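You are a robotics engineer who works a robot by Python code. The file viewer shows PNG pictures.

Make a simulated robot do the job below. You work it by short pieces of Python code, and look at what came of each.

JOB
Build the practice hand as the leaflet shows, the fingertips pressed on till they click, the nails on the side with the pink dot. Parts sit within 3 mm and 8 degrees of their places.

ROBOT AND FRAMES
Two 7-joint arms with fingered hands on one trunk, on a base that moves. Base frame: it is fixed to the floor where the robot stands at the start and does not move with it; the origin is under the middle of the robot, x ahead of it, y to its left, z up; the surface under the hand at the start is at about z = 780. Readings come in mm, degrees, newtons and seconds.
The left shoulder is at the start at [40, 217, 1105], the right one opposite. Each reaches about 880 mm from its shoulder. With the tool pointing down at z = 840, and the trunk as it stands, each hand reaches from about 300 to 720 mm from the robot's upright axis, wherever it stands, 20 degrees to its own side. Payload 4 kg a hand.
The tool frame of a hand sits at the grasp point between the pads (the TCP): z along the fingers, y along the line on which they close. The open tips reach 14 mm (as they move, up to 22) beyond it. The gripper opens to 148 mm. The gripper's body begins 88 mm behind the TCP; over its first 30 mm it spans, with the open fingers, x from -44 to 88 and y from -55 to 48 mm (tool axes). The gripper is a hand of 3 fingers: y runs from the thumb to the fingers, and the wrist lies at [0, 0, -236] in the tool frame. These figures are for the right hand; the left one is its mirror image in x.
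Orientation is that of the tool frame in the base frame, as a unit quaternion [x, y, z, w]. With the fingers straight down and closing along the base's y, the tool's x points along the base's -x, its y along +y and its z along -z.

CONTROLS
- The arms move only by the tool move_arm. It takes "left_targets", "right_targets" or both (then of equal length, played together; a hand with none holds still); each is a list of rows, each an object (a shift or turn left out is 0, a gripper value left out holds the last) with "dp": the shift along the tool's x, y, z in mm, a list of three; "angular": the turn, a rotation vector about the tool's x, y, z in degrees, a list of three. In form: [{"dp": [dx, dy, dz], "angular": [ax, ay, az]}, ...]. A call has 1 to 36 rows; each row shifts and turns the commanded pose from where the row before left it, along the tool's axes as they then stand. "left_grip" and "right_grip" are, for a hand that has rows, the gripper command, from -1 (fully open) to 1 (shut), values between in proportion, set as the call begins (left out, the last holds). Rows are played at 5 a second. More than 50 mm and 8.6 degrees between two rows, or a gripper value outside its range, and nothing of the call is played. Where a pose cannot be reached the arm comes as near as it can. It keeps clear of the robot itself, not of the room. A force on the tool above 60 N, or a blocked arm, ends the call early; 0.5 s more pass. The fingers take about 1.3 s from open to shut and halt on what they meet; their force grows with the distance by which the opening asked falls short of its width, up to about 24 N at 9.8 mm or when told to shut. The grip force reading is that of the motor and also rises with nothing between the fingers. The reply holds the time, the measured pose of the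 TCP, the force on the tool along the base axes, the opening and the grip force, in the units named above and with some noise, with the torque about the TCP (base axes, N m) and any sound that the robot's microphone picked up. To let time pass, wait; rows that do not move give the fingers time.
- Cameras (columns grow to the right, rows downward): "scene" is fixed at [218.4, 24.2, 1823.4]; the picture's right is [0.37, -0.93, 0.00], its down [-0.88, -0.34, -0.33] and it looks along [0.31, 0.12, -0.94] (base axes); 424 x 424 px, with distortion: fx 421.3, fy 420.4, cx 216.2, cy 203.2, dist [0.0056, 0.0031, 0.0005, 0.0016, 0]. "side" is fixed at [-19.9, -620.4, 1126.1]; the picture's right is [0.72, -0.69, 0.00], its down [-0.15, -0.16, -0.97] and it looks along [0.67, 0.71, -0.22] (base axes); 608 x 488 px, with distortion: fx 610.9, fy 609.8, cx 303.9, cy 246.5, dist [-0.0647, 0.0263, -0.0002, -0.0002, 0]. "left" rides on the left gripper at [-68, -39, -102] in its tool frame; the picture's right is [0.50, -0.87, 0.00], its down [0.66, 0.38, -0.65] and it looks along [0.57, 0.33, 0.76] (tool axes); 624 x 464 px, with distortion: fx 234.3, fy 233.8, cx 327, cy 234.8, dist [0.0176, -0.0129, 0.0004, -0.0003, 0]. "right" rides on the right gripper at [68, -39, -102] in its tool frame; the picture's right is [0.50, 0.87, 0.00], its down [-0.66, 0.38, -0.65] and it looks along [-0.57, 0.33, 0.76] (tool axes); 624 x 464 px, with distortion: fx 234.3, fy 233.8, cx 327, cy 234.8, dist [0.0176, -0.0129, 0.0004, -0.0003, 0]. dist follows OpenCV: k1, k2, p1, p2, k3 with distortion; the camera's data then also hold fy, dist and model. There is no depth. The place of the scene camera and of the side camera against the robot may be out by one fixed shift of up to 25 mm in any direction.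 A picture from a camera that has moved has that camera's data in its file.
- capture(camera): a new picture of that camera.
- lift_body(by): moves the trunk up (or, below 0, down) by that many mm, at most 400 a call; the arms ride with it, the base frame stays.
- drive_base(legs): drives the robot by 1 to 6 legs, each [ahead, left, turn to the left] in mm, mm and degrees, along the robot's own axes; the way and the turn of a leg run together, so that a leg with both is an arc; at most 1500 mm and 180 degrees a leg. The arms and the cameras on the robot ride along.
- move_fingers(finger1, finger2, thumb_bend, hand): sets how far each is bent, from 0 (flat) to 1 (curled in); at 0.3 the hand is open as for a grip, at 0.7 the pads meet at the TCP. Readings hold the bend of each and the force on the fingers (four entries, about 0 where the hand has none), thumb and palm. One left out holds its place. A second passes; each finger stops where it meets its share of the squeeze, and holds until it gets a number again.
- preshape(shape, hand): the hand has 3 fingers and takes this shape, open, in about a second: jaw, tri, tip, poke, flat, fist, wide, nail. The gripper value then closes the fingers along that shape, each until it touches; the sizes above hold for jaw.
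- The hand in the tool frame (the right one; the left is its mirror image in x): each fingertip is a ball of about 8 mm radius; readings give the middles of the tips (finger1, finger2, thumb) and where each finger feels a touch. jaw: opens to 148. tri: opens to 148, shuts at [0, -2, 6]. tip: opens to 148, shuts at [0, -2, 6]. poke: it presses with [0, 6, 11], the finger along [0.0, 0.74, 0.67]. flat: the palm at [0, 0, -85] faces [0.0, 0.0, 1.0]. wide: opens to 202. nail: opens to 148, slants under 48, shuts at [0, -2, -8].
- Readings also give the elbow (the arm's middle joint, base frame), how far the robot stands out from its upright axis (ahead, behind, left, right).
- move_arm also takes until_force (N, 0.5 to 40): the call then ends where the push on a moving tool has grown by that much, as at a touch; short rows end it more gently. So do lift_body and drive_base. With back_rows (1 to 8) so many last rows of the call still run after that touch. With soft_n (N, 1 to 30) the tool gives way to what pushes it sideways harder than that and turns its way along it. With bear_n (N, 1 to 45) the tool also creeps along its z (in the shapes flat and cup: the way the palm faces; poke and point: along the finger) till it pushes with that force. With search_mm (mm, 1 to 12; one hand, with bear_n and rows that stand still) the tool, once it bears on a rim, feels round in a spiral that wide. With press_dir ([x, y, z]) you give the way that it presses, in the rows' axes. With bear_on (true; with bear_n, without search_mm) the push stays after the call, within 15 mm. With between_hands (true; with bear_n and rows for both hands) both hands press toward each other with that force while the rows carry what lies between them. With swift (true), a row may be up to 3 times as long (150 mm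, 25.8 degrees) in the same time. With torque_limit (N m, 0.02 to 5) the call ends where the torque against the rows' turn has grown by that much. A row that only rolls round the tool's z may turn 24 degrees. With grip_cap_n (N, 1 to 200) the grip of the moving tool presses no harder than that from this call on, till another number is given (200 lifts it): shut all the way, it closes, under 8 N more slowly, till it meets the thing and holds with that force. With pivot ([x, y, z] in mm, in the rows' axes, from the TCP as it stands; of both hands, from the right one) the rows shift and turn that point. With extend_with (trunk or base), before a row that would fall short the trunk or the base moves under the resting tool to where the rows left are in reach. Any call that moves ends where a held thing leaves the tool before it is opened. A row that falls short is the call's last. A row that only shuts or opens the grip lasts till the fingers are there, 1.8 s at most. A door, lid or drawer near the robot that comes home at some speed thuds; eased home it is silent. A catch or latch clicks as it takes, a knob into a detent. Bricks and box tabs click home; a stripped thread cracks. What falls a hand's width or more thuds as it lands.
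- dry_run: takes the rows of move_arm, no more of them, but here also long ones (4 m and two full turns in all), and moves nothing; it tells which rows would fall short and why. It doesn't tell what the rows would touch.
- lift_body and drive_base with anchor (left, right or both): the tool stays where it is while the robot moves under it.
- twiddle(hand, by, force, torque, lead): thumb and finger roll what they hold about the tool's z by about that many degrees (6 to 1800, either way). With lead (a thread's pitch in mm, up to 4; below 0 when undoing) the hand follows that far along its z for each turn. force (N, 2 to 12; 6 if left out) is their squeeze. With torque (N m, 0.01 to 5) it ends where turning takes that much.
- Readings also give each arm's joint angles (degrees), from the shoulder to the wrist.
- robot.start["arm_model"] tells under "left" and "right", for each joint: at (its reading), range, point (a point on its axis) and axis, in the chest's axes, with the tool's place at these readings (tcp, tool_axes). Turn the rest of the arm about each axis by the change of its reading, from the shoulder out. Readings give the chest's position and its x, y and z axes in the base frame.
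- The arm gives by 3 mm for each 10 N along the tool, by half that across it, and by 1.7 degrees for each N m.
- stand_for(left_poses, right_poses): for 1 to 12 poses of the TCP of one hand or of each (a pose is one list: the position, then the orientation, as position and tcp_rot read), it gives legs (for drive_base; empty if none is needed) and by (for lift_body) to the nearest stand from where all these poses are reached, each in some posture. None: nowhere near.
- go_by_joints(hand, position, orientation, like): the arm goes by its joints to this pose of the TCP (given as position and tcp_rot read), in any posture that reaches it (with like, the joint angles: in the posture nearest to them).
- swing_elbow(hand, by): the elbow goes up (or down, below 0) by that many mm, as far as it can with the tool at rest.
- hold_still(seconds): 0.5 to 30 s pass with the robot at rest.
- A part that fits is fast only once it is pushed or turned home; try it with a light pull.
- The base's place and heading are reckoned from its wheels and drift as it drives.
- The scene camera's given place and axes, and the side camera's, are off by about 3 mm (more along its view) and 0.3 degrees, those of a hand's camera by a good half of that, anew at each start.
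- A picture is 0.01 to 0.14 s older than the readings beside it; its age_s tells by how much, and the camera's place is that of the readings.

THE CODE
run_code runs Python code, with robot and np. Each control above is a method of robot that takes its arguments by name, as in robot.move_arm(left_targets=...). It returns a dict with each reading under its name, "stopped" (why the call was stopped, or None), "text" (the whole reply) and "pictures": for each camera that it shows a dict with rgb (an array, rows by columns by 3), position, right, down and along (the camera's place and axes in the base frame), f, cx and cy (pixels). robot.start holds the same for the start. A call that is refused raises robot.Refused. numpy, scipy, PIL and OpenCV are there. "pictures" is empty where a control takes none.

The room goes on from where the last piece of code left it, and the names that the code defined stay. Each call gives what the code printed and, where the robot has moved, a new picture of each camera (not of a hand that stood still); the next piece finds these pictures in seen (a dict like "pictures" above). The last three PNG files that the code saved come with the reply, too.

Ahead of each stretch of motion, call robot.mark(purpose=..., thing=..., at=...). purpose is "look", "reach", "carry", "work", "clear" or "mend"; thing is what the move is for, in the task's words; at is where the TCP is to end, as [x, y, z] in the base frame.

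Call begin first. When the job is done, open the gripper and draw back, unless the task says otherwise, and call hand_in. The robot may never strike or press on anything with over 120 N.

Request:
begin()

```text
The code runs in /workdir/runs/start0.
time: 0.0
left_position: [506.1, 299.9, 1061.4]
left_tcp_rot: [0.0, 1.0, -0.001, 0.0]
left_ft_force: [-0.3, -0.6, 0.4]
left_moment: [0.02, 0.04, 0.02]
left_finger_gap: 148.0
left_grasp_force: 0.1
left_shape: jaw
left_bend: [0.3, 0.3, 0.3]
left_finger forces: [0.0, 0.0, 0.0, 0.0, 0.0, 0.1]
left_fingertips: [[-70.7, 41.0, 6.4], [71.1, 41.9, 6.0], [0.0, -82.3, 6.6]]
left_joint angles: [116.5, 46.5, -95.8, 88.4, -119.5, 130.6, -94.2]
left_elbow: [287.1, 461.5, 1225.2]
right_position: [444.3, -87.2, 1114.9]
right_tcp_rot: [0.001, 1.0, 0.0, -0.001]
right_ft_force: [-0.6, 0.3, -0.4]
right_moment: [-0.01, 0.03, -0.03]
right_finger_gap: 147.7
right_grasp_force: 0.1
right_shape: jaw
right_bend: [0.3, 0.3, 0.3]
right_finger forces: [0.0, 0.0, 0.0, 0.0, 0.0, 0.1]
right_fingertips: [[70.9, 41.4, 5.9], [-70.5, 40.8, 6.3], [-0.4, -81.4, 6.6]]
right_joint angles: [119.2, 24.1, -85.9, 94.1, -108.4, 129.5, 117.8]
right_elbow: [339.5, -338.5, 1275.3]
trunk travel left (down, up): [-275.0, 231.0]
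robot x, y, heading: [0.2, 1.6, -0.0]
stands out: [600.0, 276.0, 533.0, 401.0]
chest position: [5.3, 1.0, 1103.2]
chest axes: [[1.0, 0.0, -0.0046], [0.0, 1.0, -0.0008], [0.0046, 0.0008, 1.0]]
at 0 s; pictures: scene, right, left, side
```

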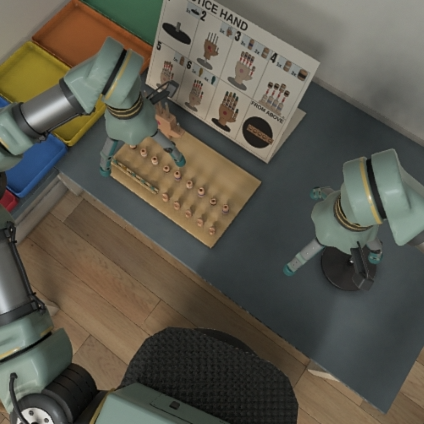

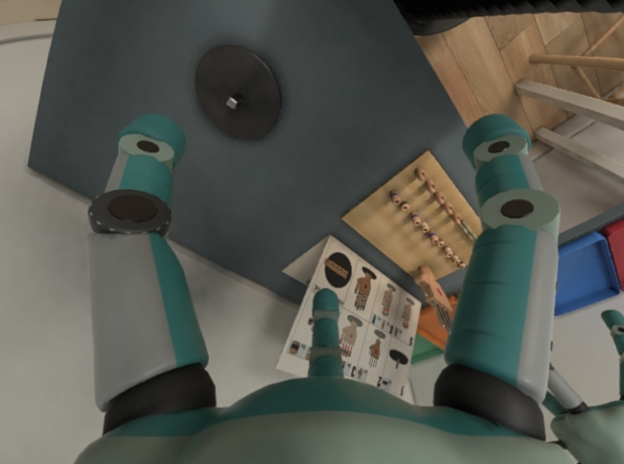

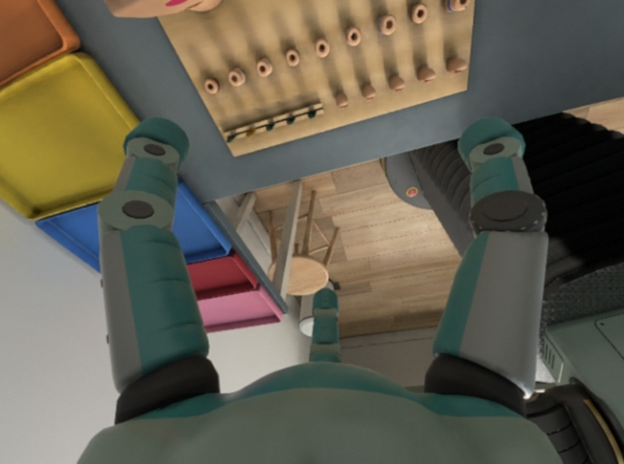

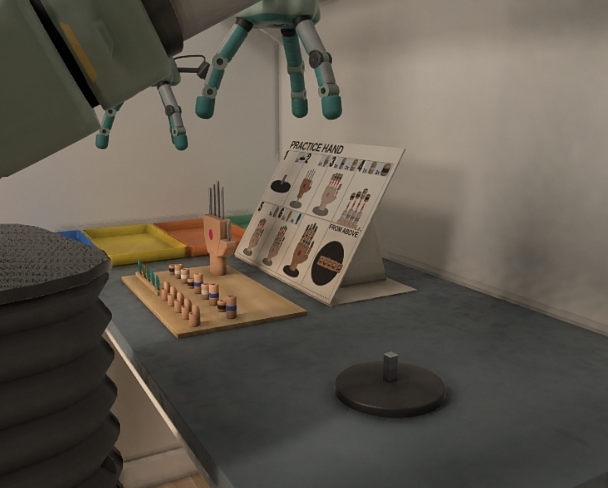

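```python
import numpy as np, cv2, os
from PIL import Image
print(robot.start.keys())
P=robot.start['pictures']
for k,v in P.items():
    print(k,{a:(b if a!='rgb' else b.shape) for a,b in v.items()})
def crop(pic,box,s,name):
    im=Image.fromarray(pic['rgb'] if isinstance(pic,dict) else pic).crop(box)
    im=im.resize((int(im.width*s),int(im.height*s)),Image.BICUBIC); im.save(name)
crop(P['side'],(220,130,420,320),5,'a.png')
crop(P['scene'],(130,0,330,180),5,'b.png')
crop(P['side'],(110,170,320,350),5,'c.png')
print(robot.start['arm_model'])
```

```text
dict_keys(['stopped', 'text', 'time', 'left_position', 'left_tcp_rot', 'left_ft_force', 'left_moment', 'left_finger_gap', 'left_grasp_force', 'left_shape', 'left_bend', 'left_finger forces', 'left_fingertips', 'left_joint angles', 'left_elbow', 'right_position', 'right_tcp_rot', 'right_ft_force', 'right_moment', 'right_finger_gap', 'right_grasp_force', 'right_shape', 'right_bend', 'right_finger forces', 'right_fingertips', 'right_joint angles', 'right_elbow', 'trunk travel left (down, up)', 'robot x, y, heading', 'stands out', 'chest position', 'chest axes', 'pictures', 'arm_model'])
scene {'position': array([ 218.4,   24.2, 1823.4]), 'right': array([ 0.3655, -0.9308,  0.    ]), 'down': array([-0.8787, -0.345 , -0.3299]), 'along': array([ 0.307 ,  0.1206, -0.944 ]), 'f': 421.3, 'cx': 216.2, 'cy': 203.2, 'fy': 420.4, 'dist': array([0.0056, 0.0031, 0.0005, 0.0016, 0.    ]), 'model': 'radial', 'age_s': 0.099, 'rgb': (424, 424, 3)}
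right {'position': array([ 377.2, -125.7, 1216.3]), 'right': array([-0.4987,  0.8668,  0.0017]), 'down': array([0.6573, 0.377 , 0.6526]), 'along': array([ 0.565 ,  0.3265, -0.7578]), 'f': 234.3, 'cx': 327.0, 'cy': 234.8, 'fy': 233.8, 'dist': array([ 0.0176, -0.0129,  0.0004, -0.0003,  0.    ]), 'model': 'radial', 'age_s': 0.096, 'rgb': (464, 624, 3)}
left {'position': array([ 571.8,  260.1, 1163.3]), 'right': array([-4.984e-01, -8.669e-01,  5.000e-04]), 'down': array([-0.6558,  0.3775,  0.6538]), 'along': array([-0.567 ,  0.3255, -0.7567]), 'f': 234.3, 'cx': 327.0, 'cy': 234.8, 'fy': 233.8, 'dist': array([ 0.0176, -0.0129,  0.0004, -0.0003,  0.    ]), 'model': 'radial', 'age_s': 0.078, 'rgb': (464, 624, 3)}
side {'position': array([ -19.9, -620.4, 1126.1]), 'right': array([ 0.7234, -0.6904,  0.    ]), 'down': array([-0.1539, -0.1613, -0.9748]), 'along': array([ 0.6731,  0.7052, -0.2229]), 'f': 610.9, 'cx': 303.9, 'cy': 246.5, 'fy': 609.8, 'dist': array([-0.0647,  0.0263, -0.0002, -0.0002,  0.    ]), 'model': 'radial', 'age_s': 0.098, 'rgb': (488, 608, 3)}
{'left': {'at': [116.51, 46.48, -95.76, 88.44, -119.49, 130.61, -94.18], 'range': [[-66.0, 170.0], [-23.0, 147.0], [-147.0, 147.0], [2.0, 144.0], [-164.0, 164.0], [-164.0, 164.0], [-172.0, 172.0]], 'point': [[35.0, 145.5, 1.1], [35.0, 215.6, 1.2], [102.3, 295.0, 35.2], [280.2, 459.8, 121.7], [360.9, 423.0, 152.5], [494.2, 297.3, 198.4], [494.6, 297.3, 143.4]], 'axis': [[0.0, -1.0, -0.0008], [-0.4504, -0.0008, 0.8928], [-0.6148, -0.7249, -0.3108], [0.3832, 0.0699, -0.921], [-0.7058, 0.6653, -0.2432], [-0.0673, 0.8632, 0.5003], [-0.0081, -0.0008, 1.0]], 'slides': [False, False, False, False, False, False, False], 'tcp': [496.1, 297.5, -37.2], 'tool_axes': [[-1.0, -0.0002, -0.0081], [-0.0002, 1.0, 0.0008], [0.0081, 0.0008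, -1.0]]}, 'right': {'at': [119.18, 24.05, -85.89, 94.08, -108.43, 129.48, 117.77], 'range': [[-66.0, 170.0], [-23.0, 147.0], [-147.0, 147.0], [2.0, 144.0], [-164.0, 164.0], [-164.0, 164.0], [-172.0, 172.0]], 'point': [[35.0, -147.3, 0.9], [35.0, -217.5, 0.8], [122.1, -262.2, 49.9], [335.0, -339.1, 172.5], [382.8, -266.1, 207.0], [432.1, -89.1, 250.5], [432.5, -88.9, 195.5]], 'axis': [[0.0, -1.0, -0.0008], [0.4915, 0.0007, -0.8709], [0.7953, -0.408, 0.4485], [-0.5157, -0.0662, 0.8542], [0.2614, 0.9373, 0.2304], [-0.3983, 0.768, -0.5015], [0.0073, 0.0021, -1.0]], 'slides': [False, False, False, False, False, False, False], 'tcp': [433.9, -88.6, 14.9], 'tool_axes': [[-1.0, 0.0019, -0.0073], [0.0019, 1.0, 0.0021], [0.0073, 0.0021, -1.0]]}}
at 0 s; pictures: a.png, b.png, c.png
```

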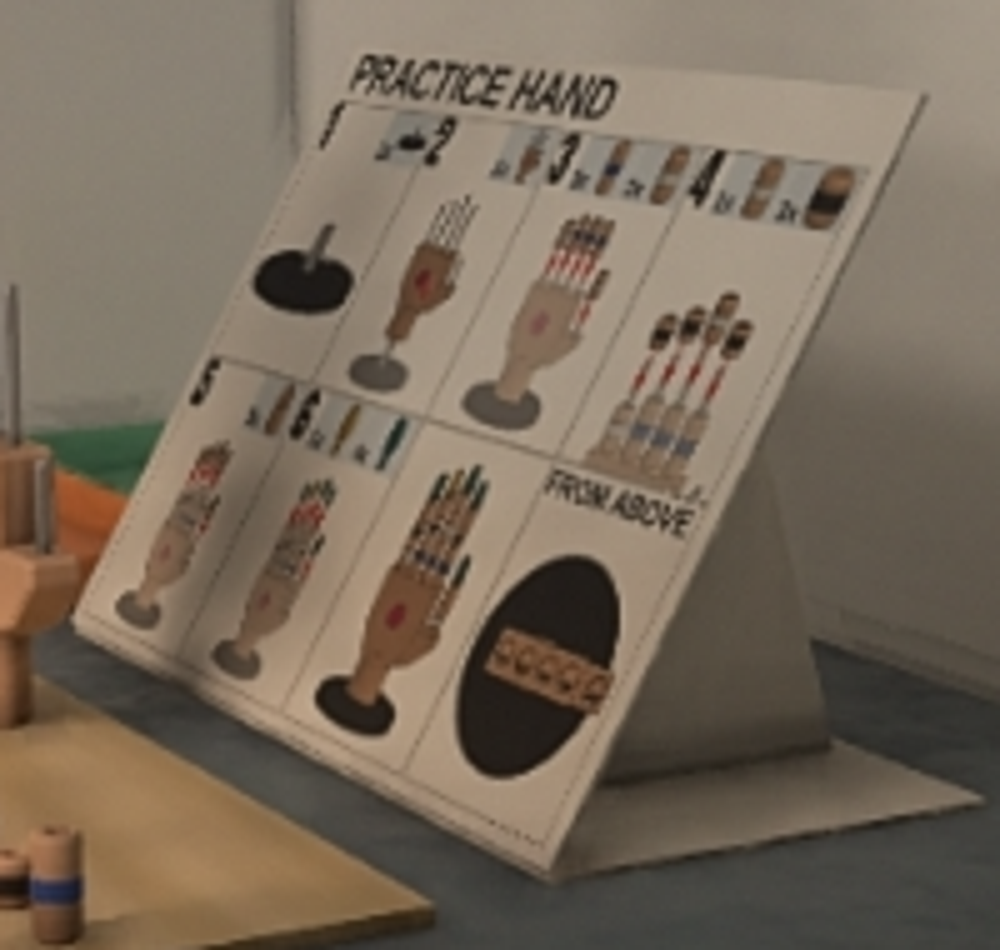

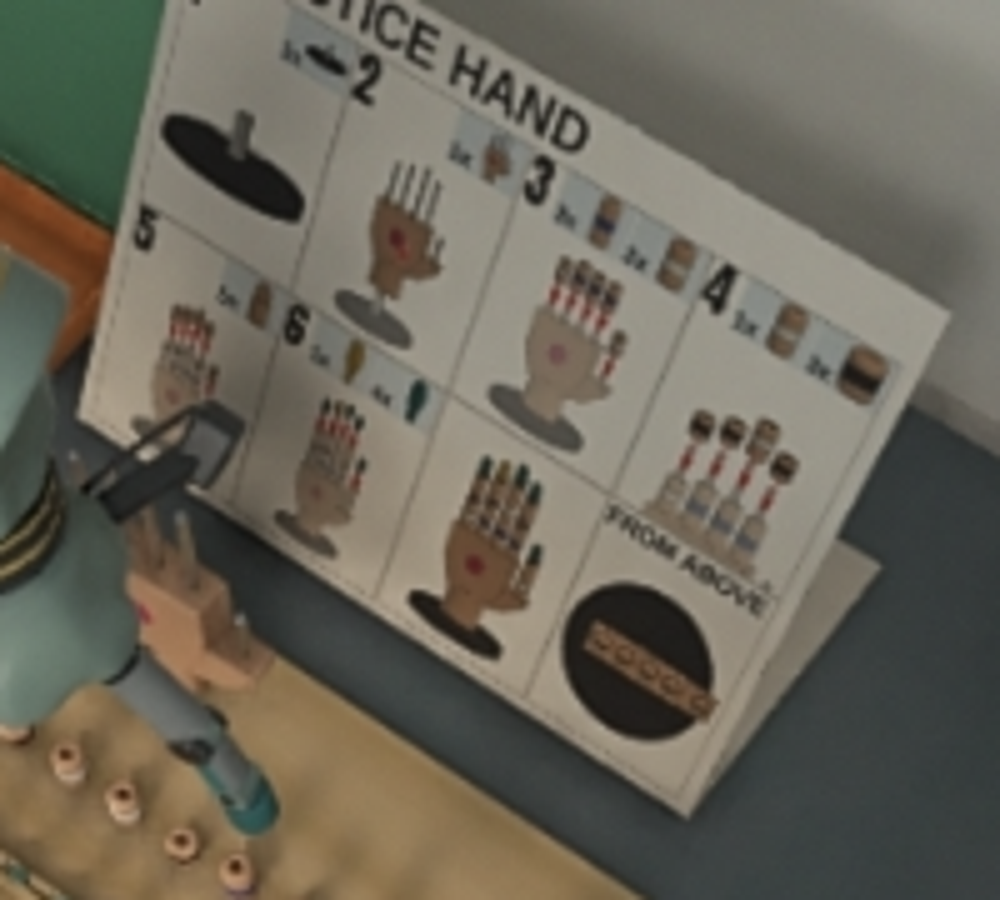

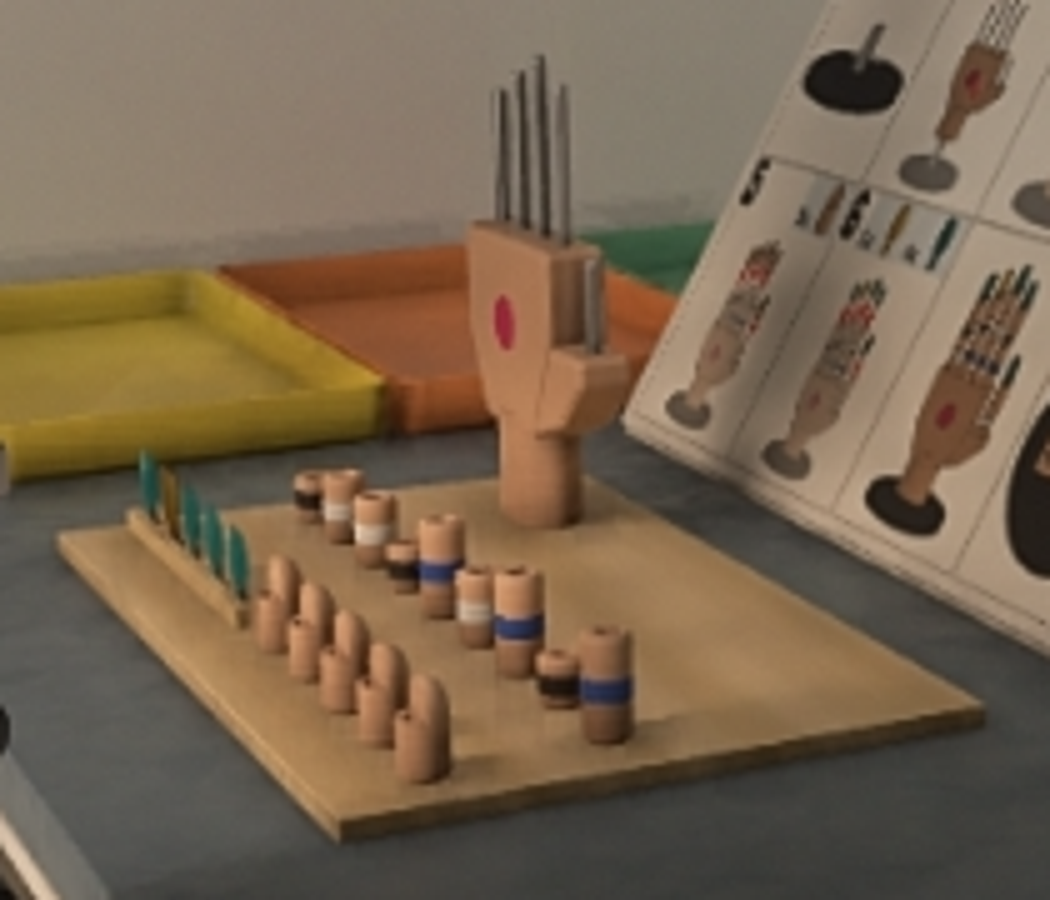

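```python
def cap(cam,n=1):
    ps=[robot.capture(camera=cam)['pictures'][cam] for i in range(n)]
    p=dict(ps[-1]); p['rgb']=np.mean([q['rgb'].astype(np.float32) for q in ps],0).round().astype(np.uint8)
    p['frgb']=np.mean([q['rgb'].astype(np.float32) for q in ps],0)
    p['position']=np.mean([q['position'] for q in ps],0)
    for k in('right','down','along'): p[k]=np.mean([q[k] for q in ps],0)
    return p
import time
t=time.time()
r=robot.capture(camera='side'); print(r['text'],r.keys())
S0={c:cap(c,8) for c in ['side','scene','left','right']}
print(time.time()-t)
def crop(pic,box,s,name,gain=1.0):
    a=pic.get('frgb',pic['rgb']) if isinstance(pic,dict) else pic
    a=np.asarray(a,np.float32)[box[1]:box[3],box[0]:box[2]]
    a=cv2.resize(a,None,fx=s,fy=s,interpolation=cv2.INTER_LANCZOS4)*gain
    Image.fromarray(np.clip(a,0,255).astype(np.uint8)).save(name)
crop(S0['side'],(230,135,410,310),6,'a.png',1.4)
crop(S0['right'],(270,220,480,400),5,'b.png',1.3)
crop(S0['left'],(140,0,490,170),4,'c.png',1.2)
```

```text
taken dict_keys(['stopped', 'text', 'taken', 'pictures'])
14.969182968139648
at 0 s; pictures: a.png, b.png, c.png
```

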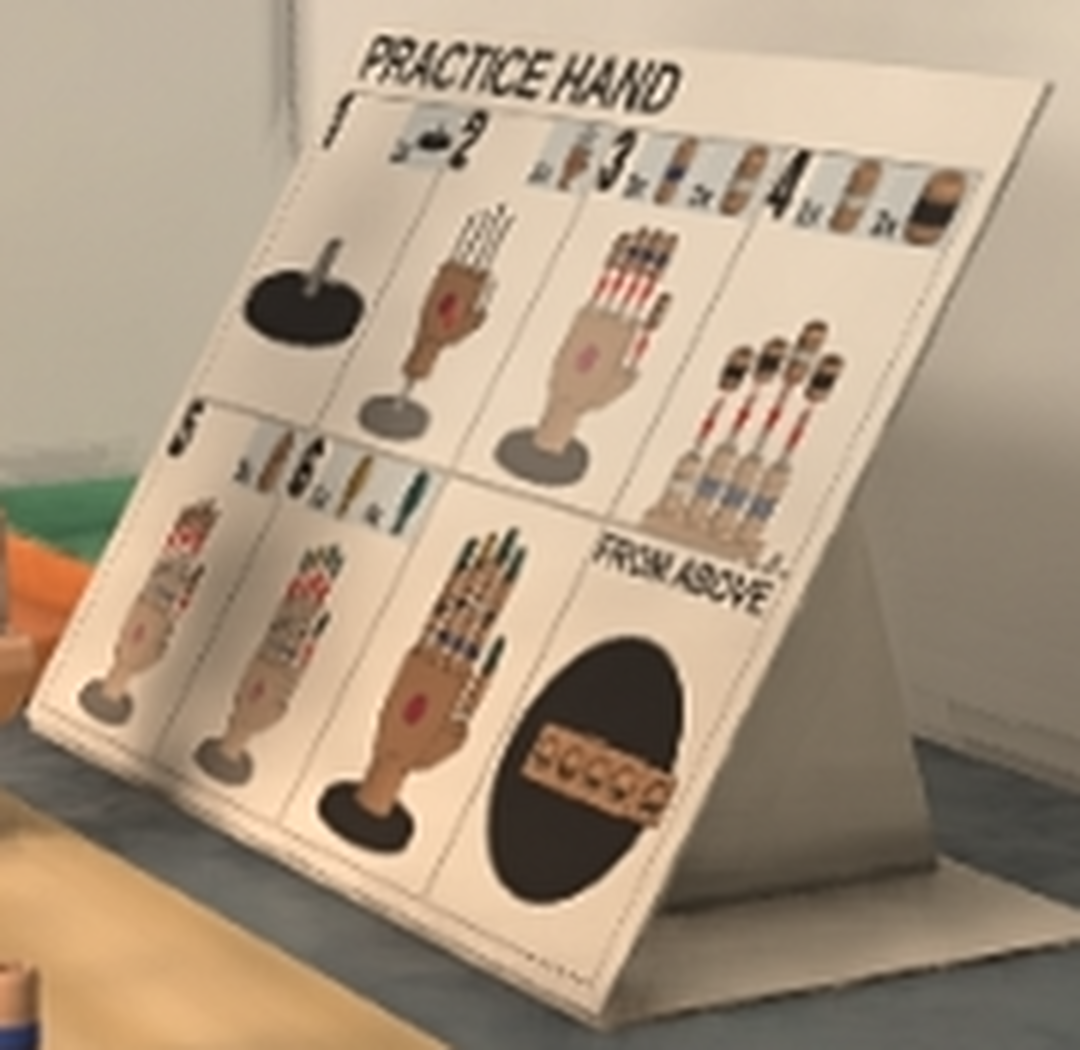

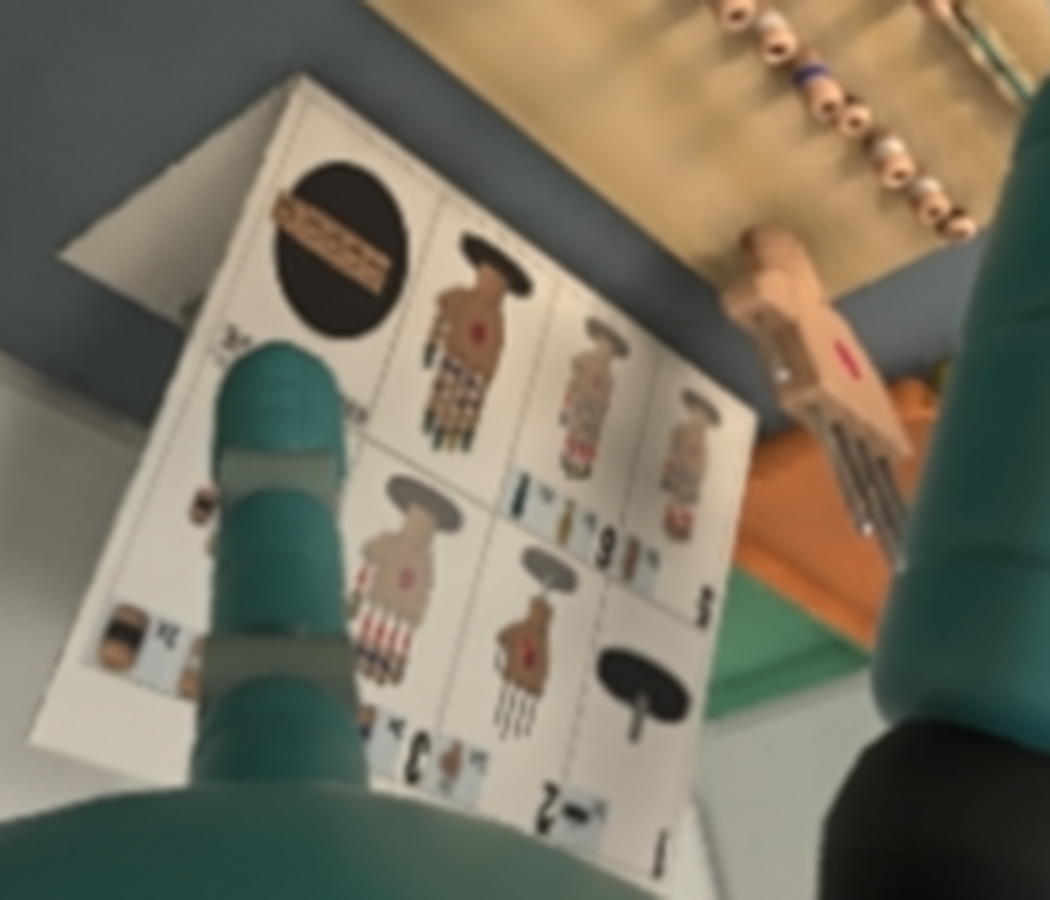

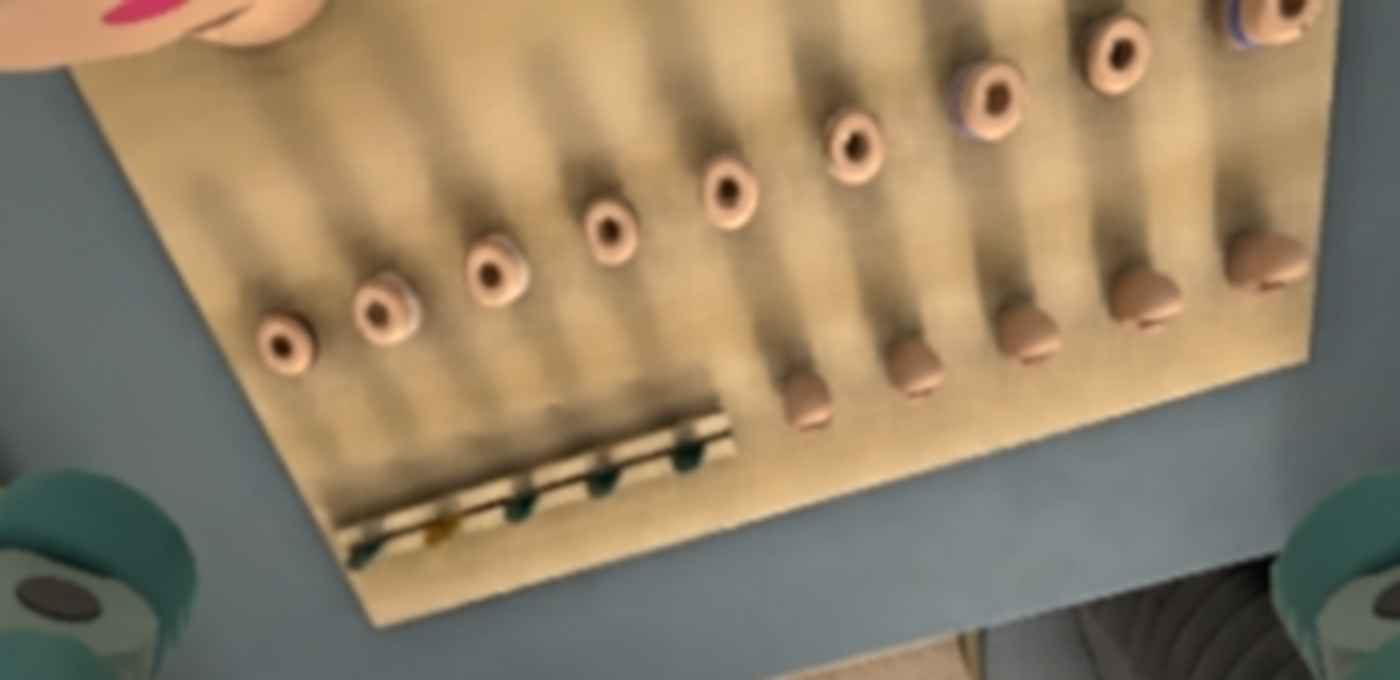

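```python
from scipy.spatial.transform import Rotation as Rot
def camR(p): 
    M=np.array([p['right'],p['down'],p['along']]).T
    u,s,vt=np.linalg.svd(M); return u@vt
def Kof(p): return np.array([[p['f'],0,p['cx']],[0,p['fy'],p['cy']],[0,0,1.]])
def ray(p,uv):
    n=cv2.undistortPointsIter(np.array([[uv]],np.float64),Kof(p),np.array(p['dist'],float),None,None,(3,50,1e-9))[0,0]
    d=camR(p)@np.array([n[0],n[1],1.]); return np.array(p['position'],float),d/np.linalg.norm(d)
def proj(p,X):
    X=np.asarray(X,float); sh=X.shape
    c=(X.reshape(-1,3)-p['position'])@camR(p)
    x=c[:,0]/c[:,2]; y=c[:,1]/c[:,2]; k1,k2,p1,p2,k3=p['dist']; r2=x*x+y*y
    rad=1+k1*r2+k2*r2*r2+k3*r2**3
    xd=x*rad+2*p1*x*y+p2*(r2+2*x*x); yd=y*rad+p1*(r2+2*y*y)+2*p2*x*y
    return np.stack([p['f']*xd+p['cx'],p['fy']*yd+p['cy']],-1).reshape(sh[:-1]+(2,))
def onz(p,uv,z):
    o,d=ray(p,uv); return o+d*(z-o[2])/d[2]
def tri(obs):
    A=np.zeros((3,3));b=np.zeros(3);rs=[]
    for p,uv in obs:
        o,d=ray(p,uv); M=np.eye(3)-np.outer(d,d); A+=M;b+=M@o;rs.append((o,M))
    X=np.linalg.solve(A,b); return X,[round(float(np.linalg.norm(M@(X-o))),1) for o,M in rs]
np.set_printoptions(precision=2,suppress=True,linewidth=150)
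def gcrop(pic,box,s,name,gain=1.0,step=10,pts=None):
    a=pic.get('frgb',pic['rgb'])
    a=np.asarray(a,np.float32)[box[1]:box[3],box[0]:box[2]]
    a=np.clip(cv2.resize(a,None,fx=s,fy=s,interpolation=cv2.INTER_CUBIC)*gain,0,255).astype(np.uint8)
    a=np.ascontiguousarray(a)
    for u in range(-(-box[0]//step)*step,box[2],step):
        x=int((u-box[0]+.5)*s); cv2.line(a,(x,0),(x,8),(255,255,0),1); cv2.putText(a,str(u),(x-10,20),0,.35,(255,255,0),1)
    for v in range(-(-box[1]//step)*step,box[3],step):
        y=int((v-box[1]+.5)*s); cv2.line(a,(0,y),(8,y),(255,255,0),1); cv2.putText(a,str(v),(10,y+4),0,.35,(255,255,0),1)
    if pts is not None:
        for u,v in np.asarray(pts).reshape(-1,2):
            x=int(round((u-box[0]+.5)*s-.5));y=int(round((v-box[1]+.5)*s-.5)); cv2.circle(a,(x,y),2,(0,255,0),-1)
    Image.fromarray(a).save(name); return a
def c2p(xy,box,s): return ((xy[0]+.5)/s-.5+box[0],(xy[1]+.5)/s-.5+box[1])
# leaflet rectification from side & scene
def rect(pic,quad,W=1400,H=1000):
    M=cv2.getPerspectiveTransform(np.float32([[0,0],[W,0],[W,H],[0,H]]),np.float32(quad))
    return cv2.warpPerspective(pic['frgb'],M,(W,H),flags=cv2.INTER_LANCZOS4|cv2.WARP_INVERSE_MAP)
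q=[c2p(p,(230,135),6) for p in [(362,30),(1050,84),(602,1025),(28,715)]]
A=rect(S0['side'],q)
q2=[c2p(p,(130,0),5) for p in [(183,-115),(950,313),(688,817),(78,413)]]
B=rect(S0['scene'],q2)
Image.fromarray(np.clip(A*1.4,0,255).astype(np.uint8)).save('a.png')
Image.fromarray(np.clip(B*1.4,0,255).astype(np.uint8)).save('b.png')
gcrop(S0['side'],(110,170,320,350),6,'c.png',1.3)
```

```text
at 0 s; pictures: a.png, b.png, c.png
```

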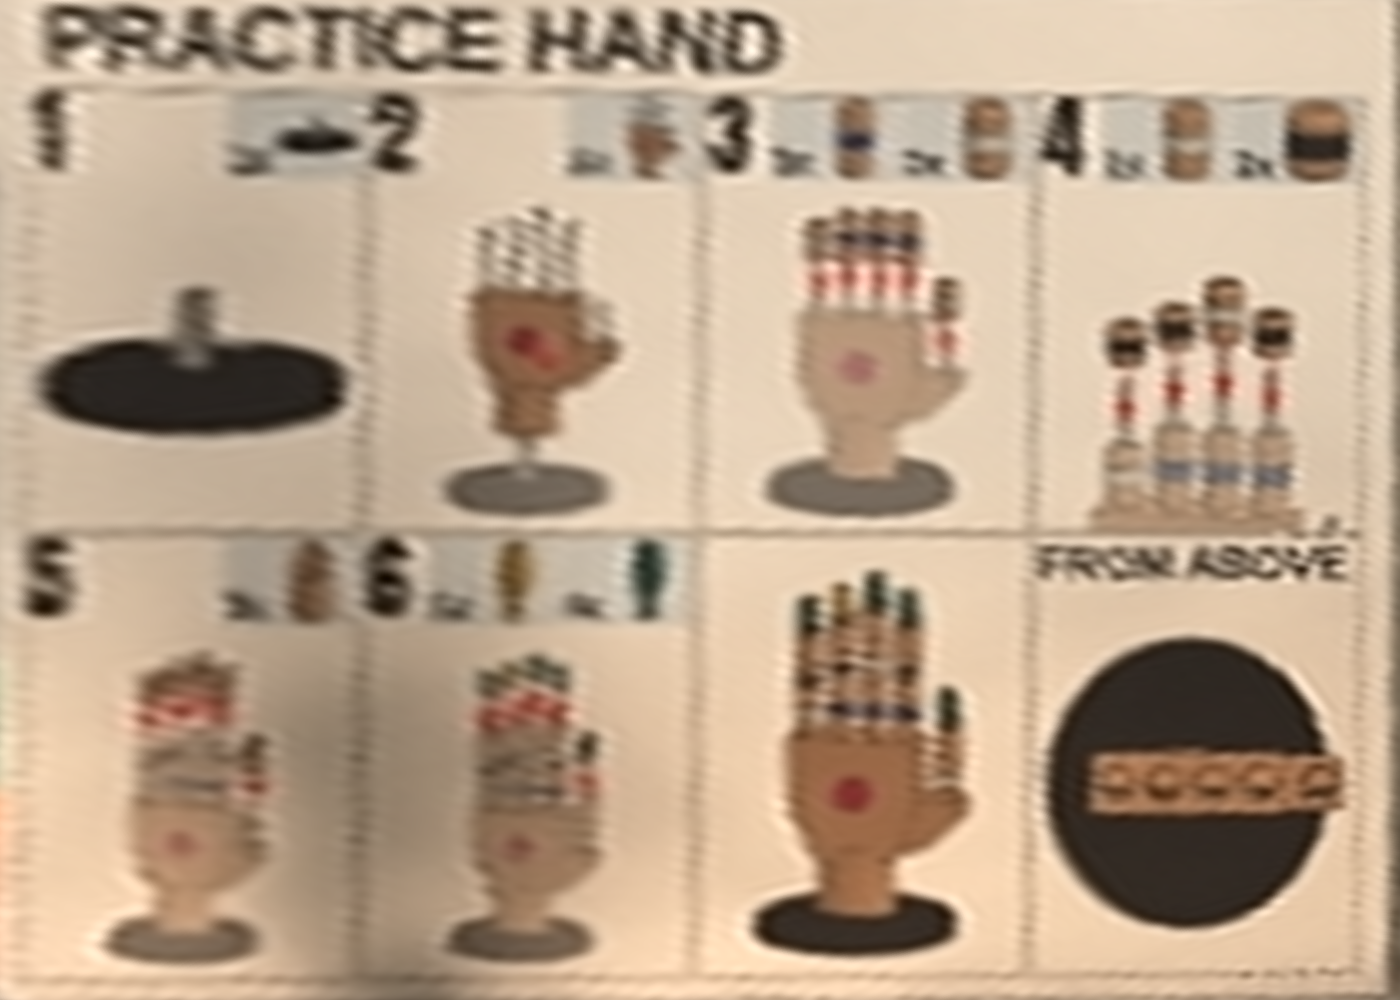

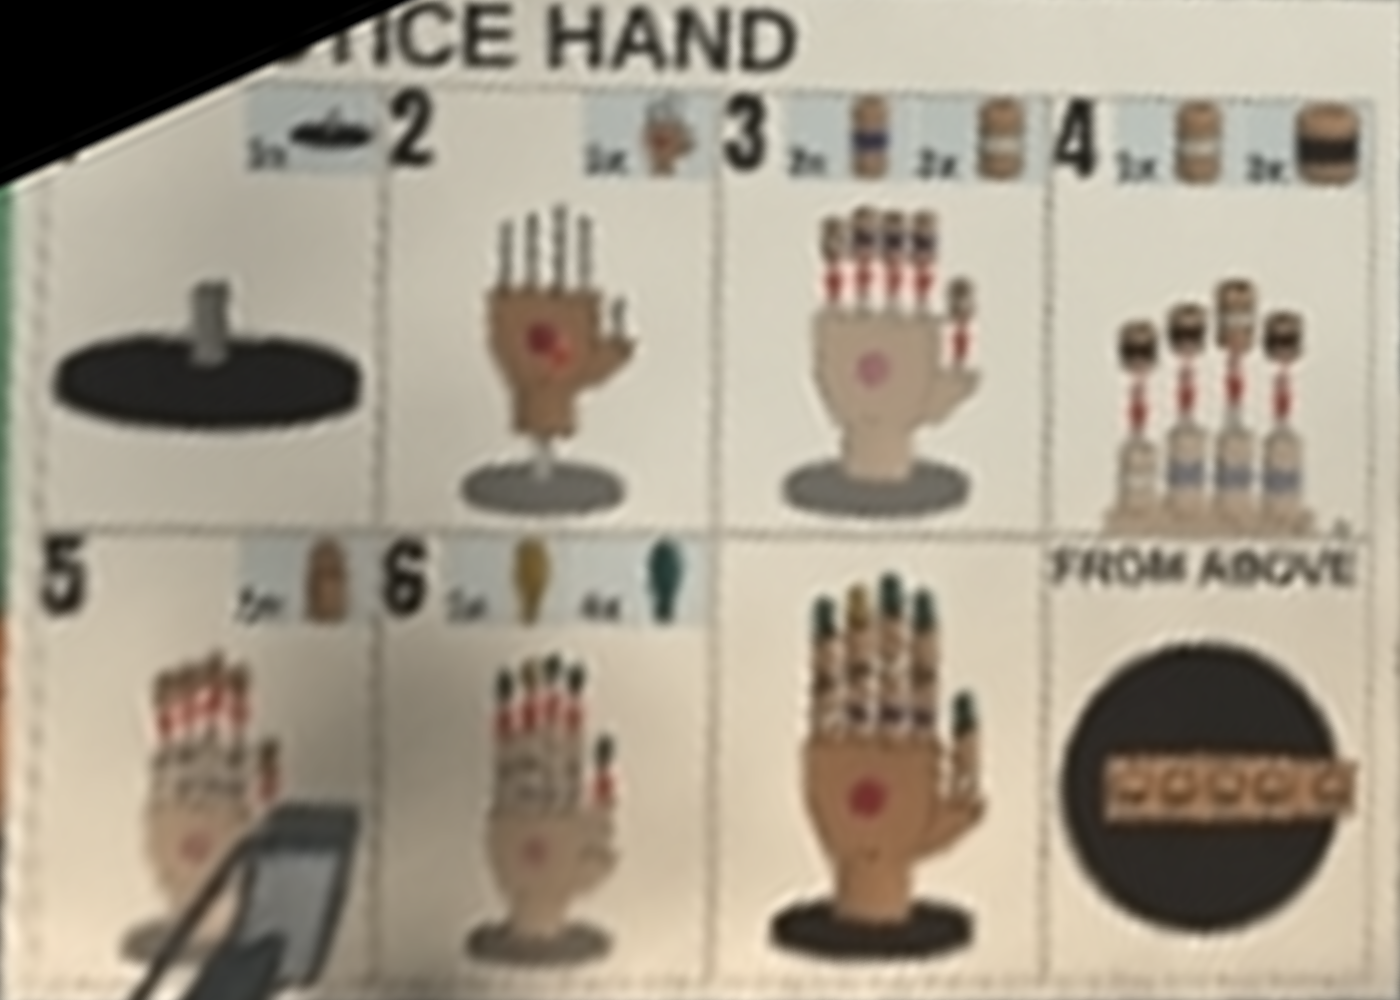

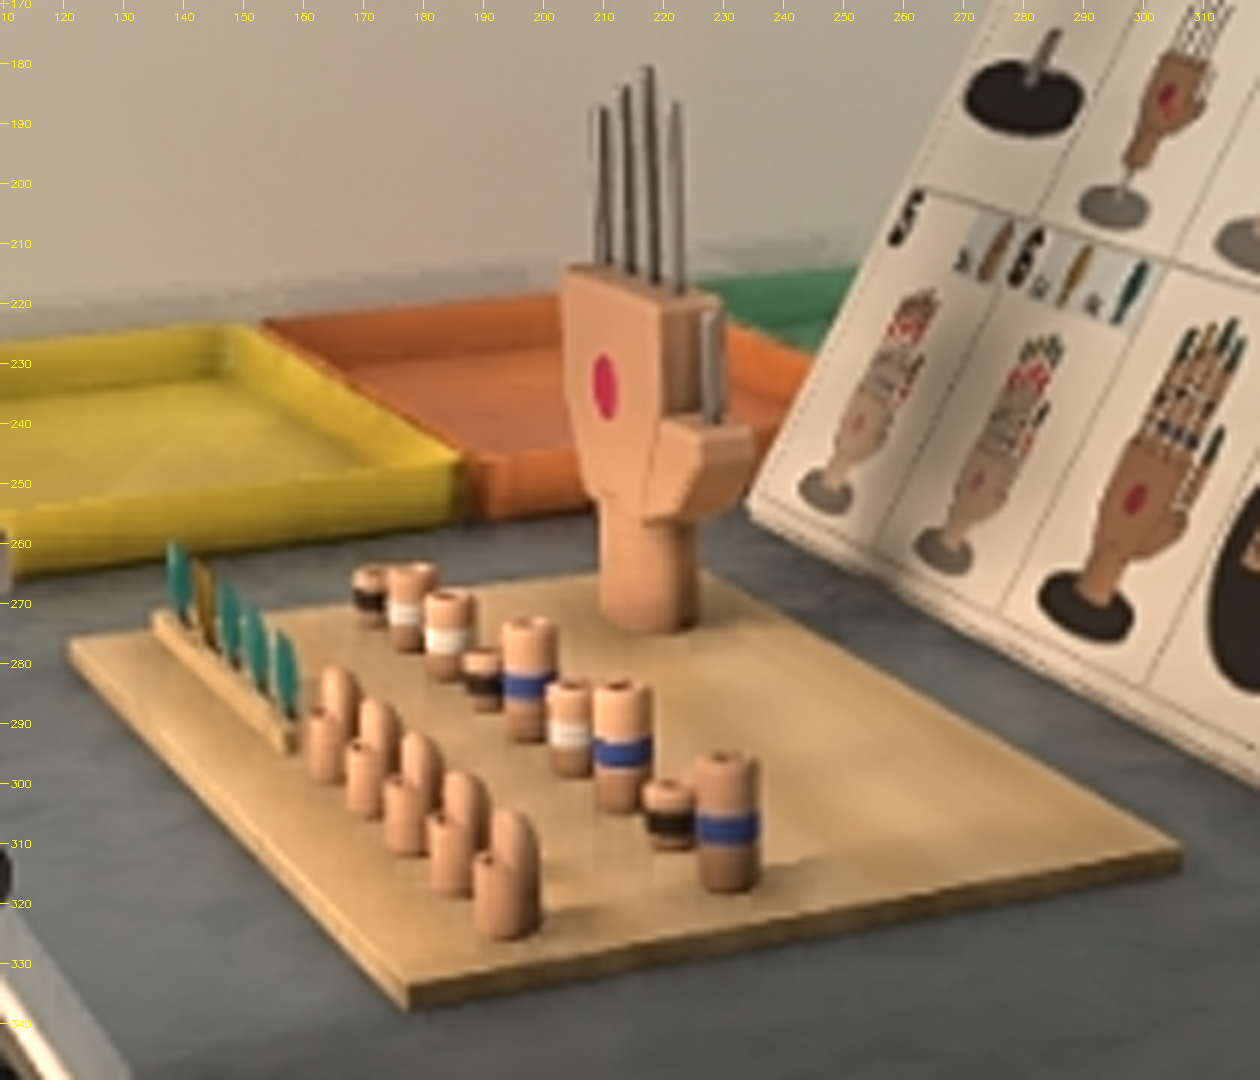

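```python
gcrop(S0['right'],(330,140,490,340),6,'a.png',1.2)
gcrop(S0['right'],(180,30,300,150),8,'b.png',1.5)
gcrop(S0['scene'],(95,80,275,260),6,'c.png',1.3)
```

```text
at 0 s; pictures: a.png, b.png, c.png
```

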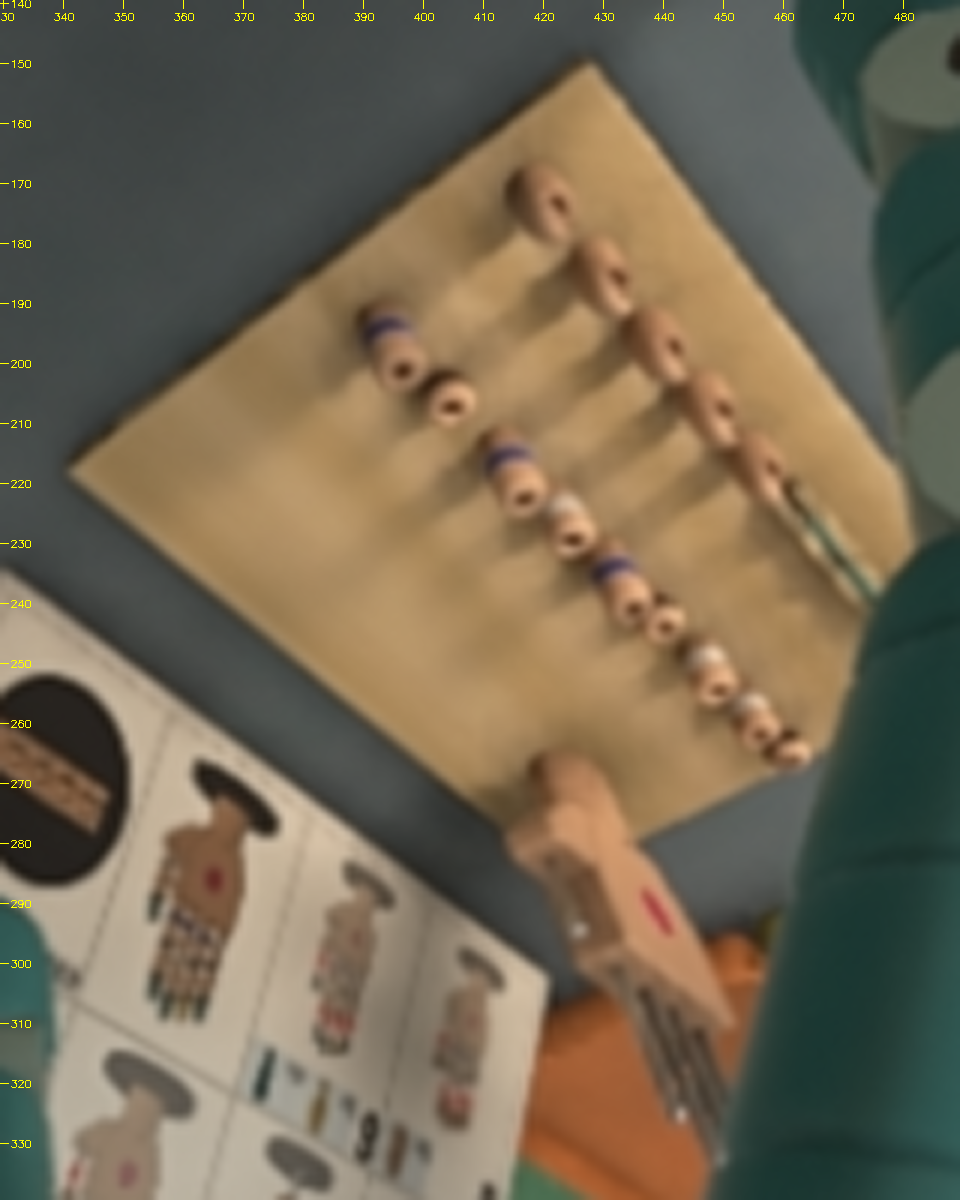

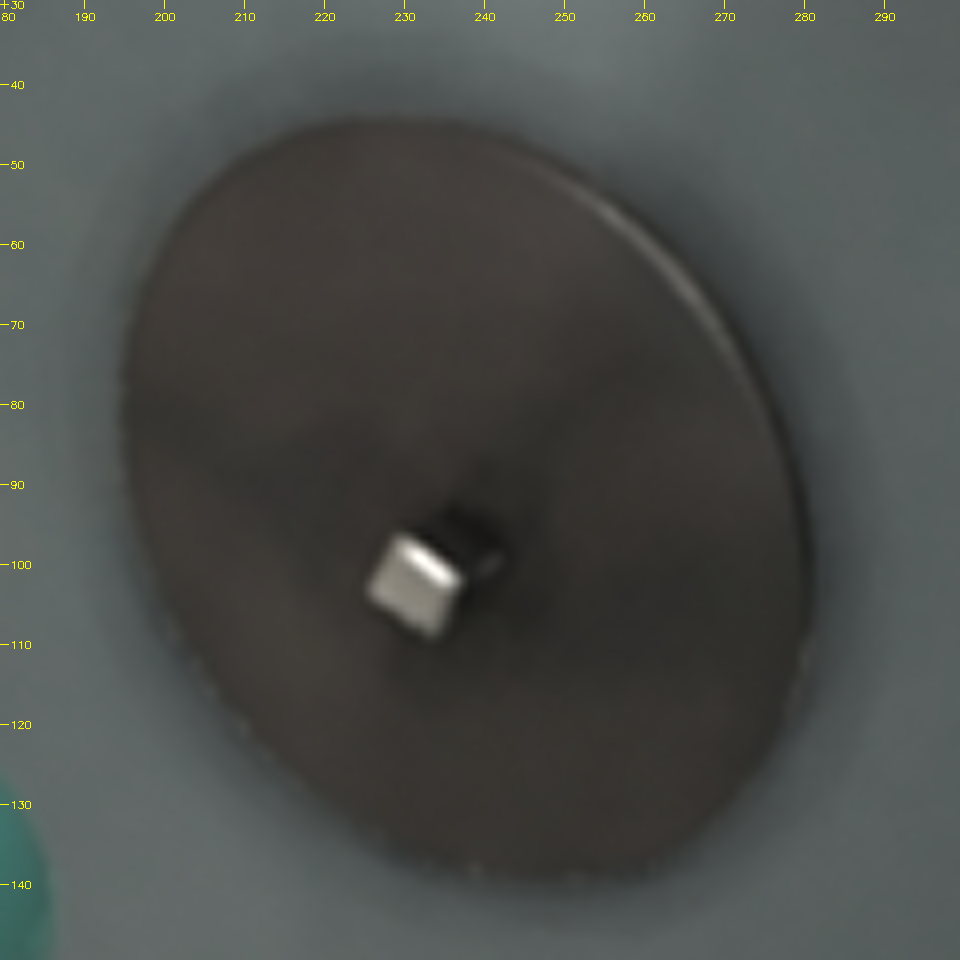

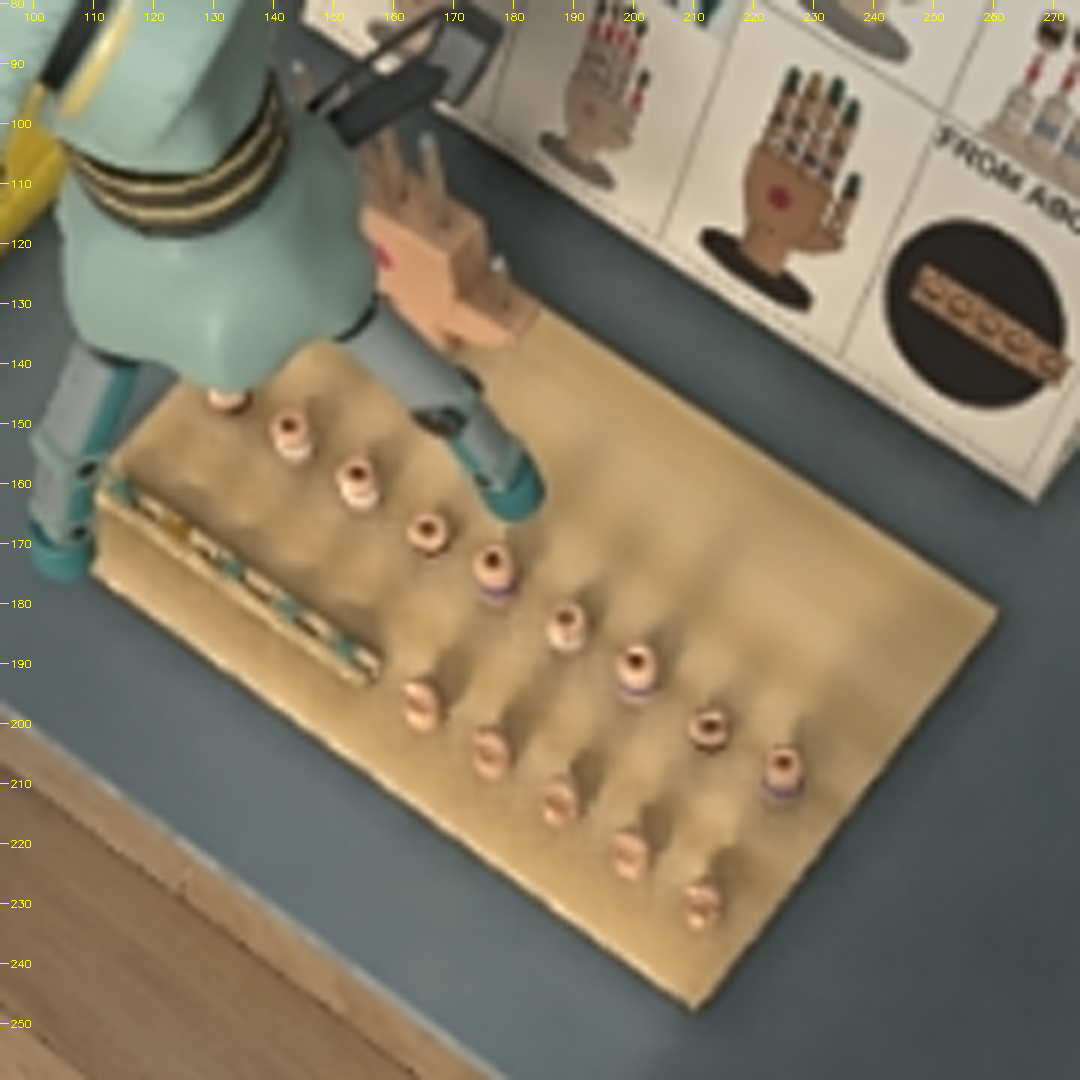

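```python
gcrop(S0['left'],(190,0,350,170),7,'a.png',1.1)
gcrop(S0['left'],(320,0,480,130),8,'b.png',1.1)
gcrop(S0['side'],(325,335,460,425),8,'c.png',1.8)
```

```text
at 0 s; pictures: a.png, b.png, c.png
```

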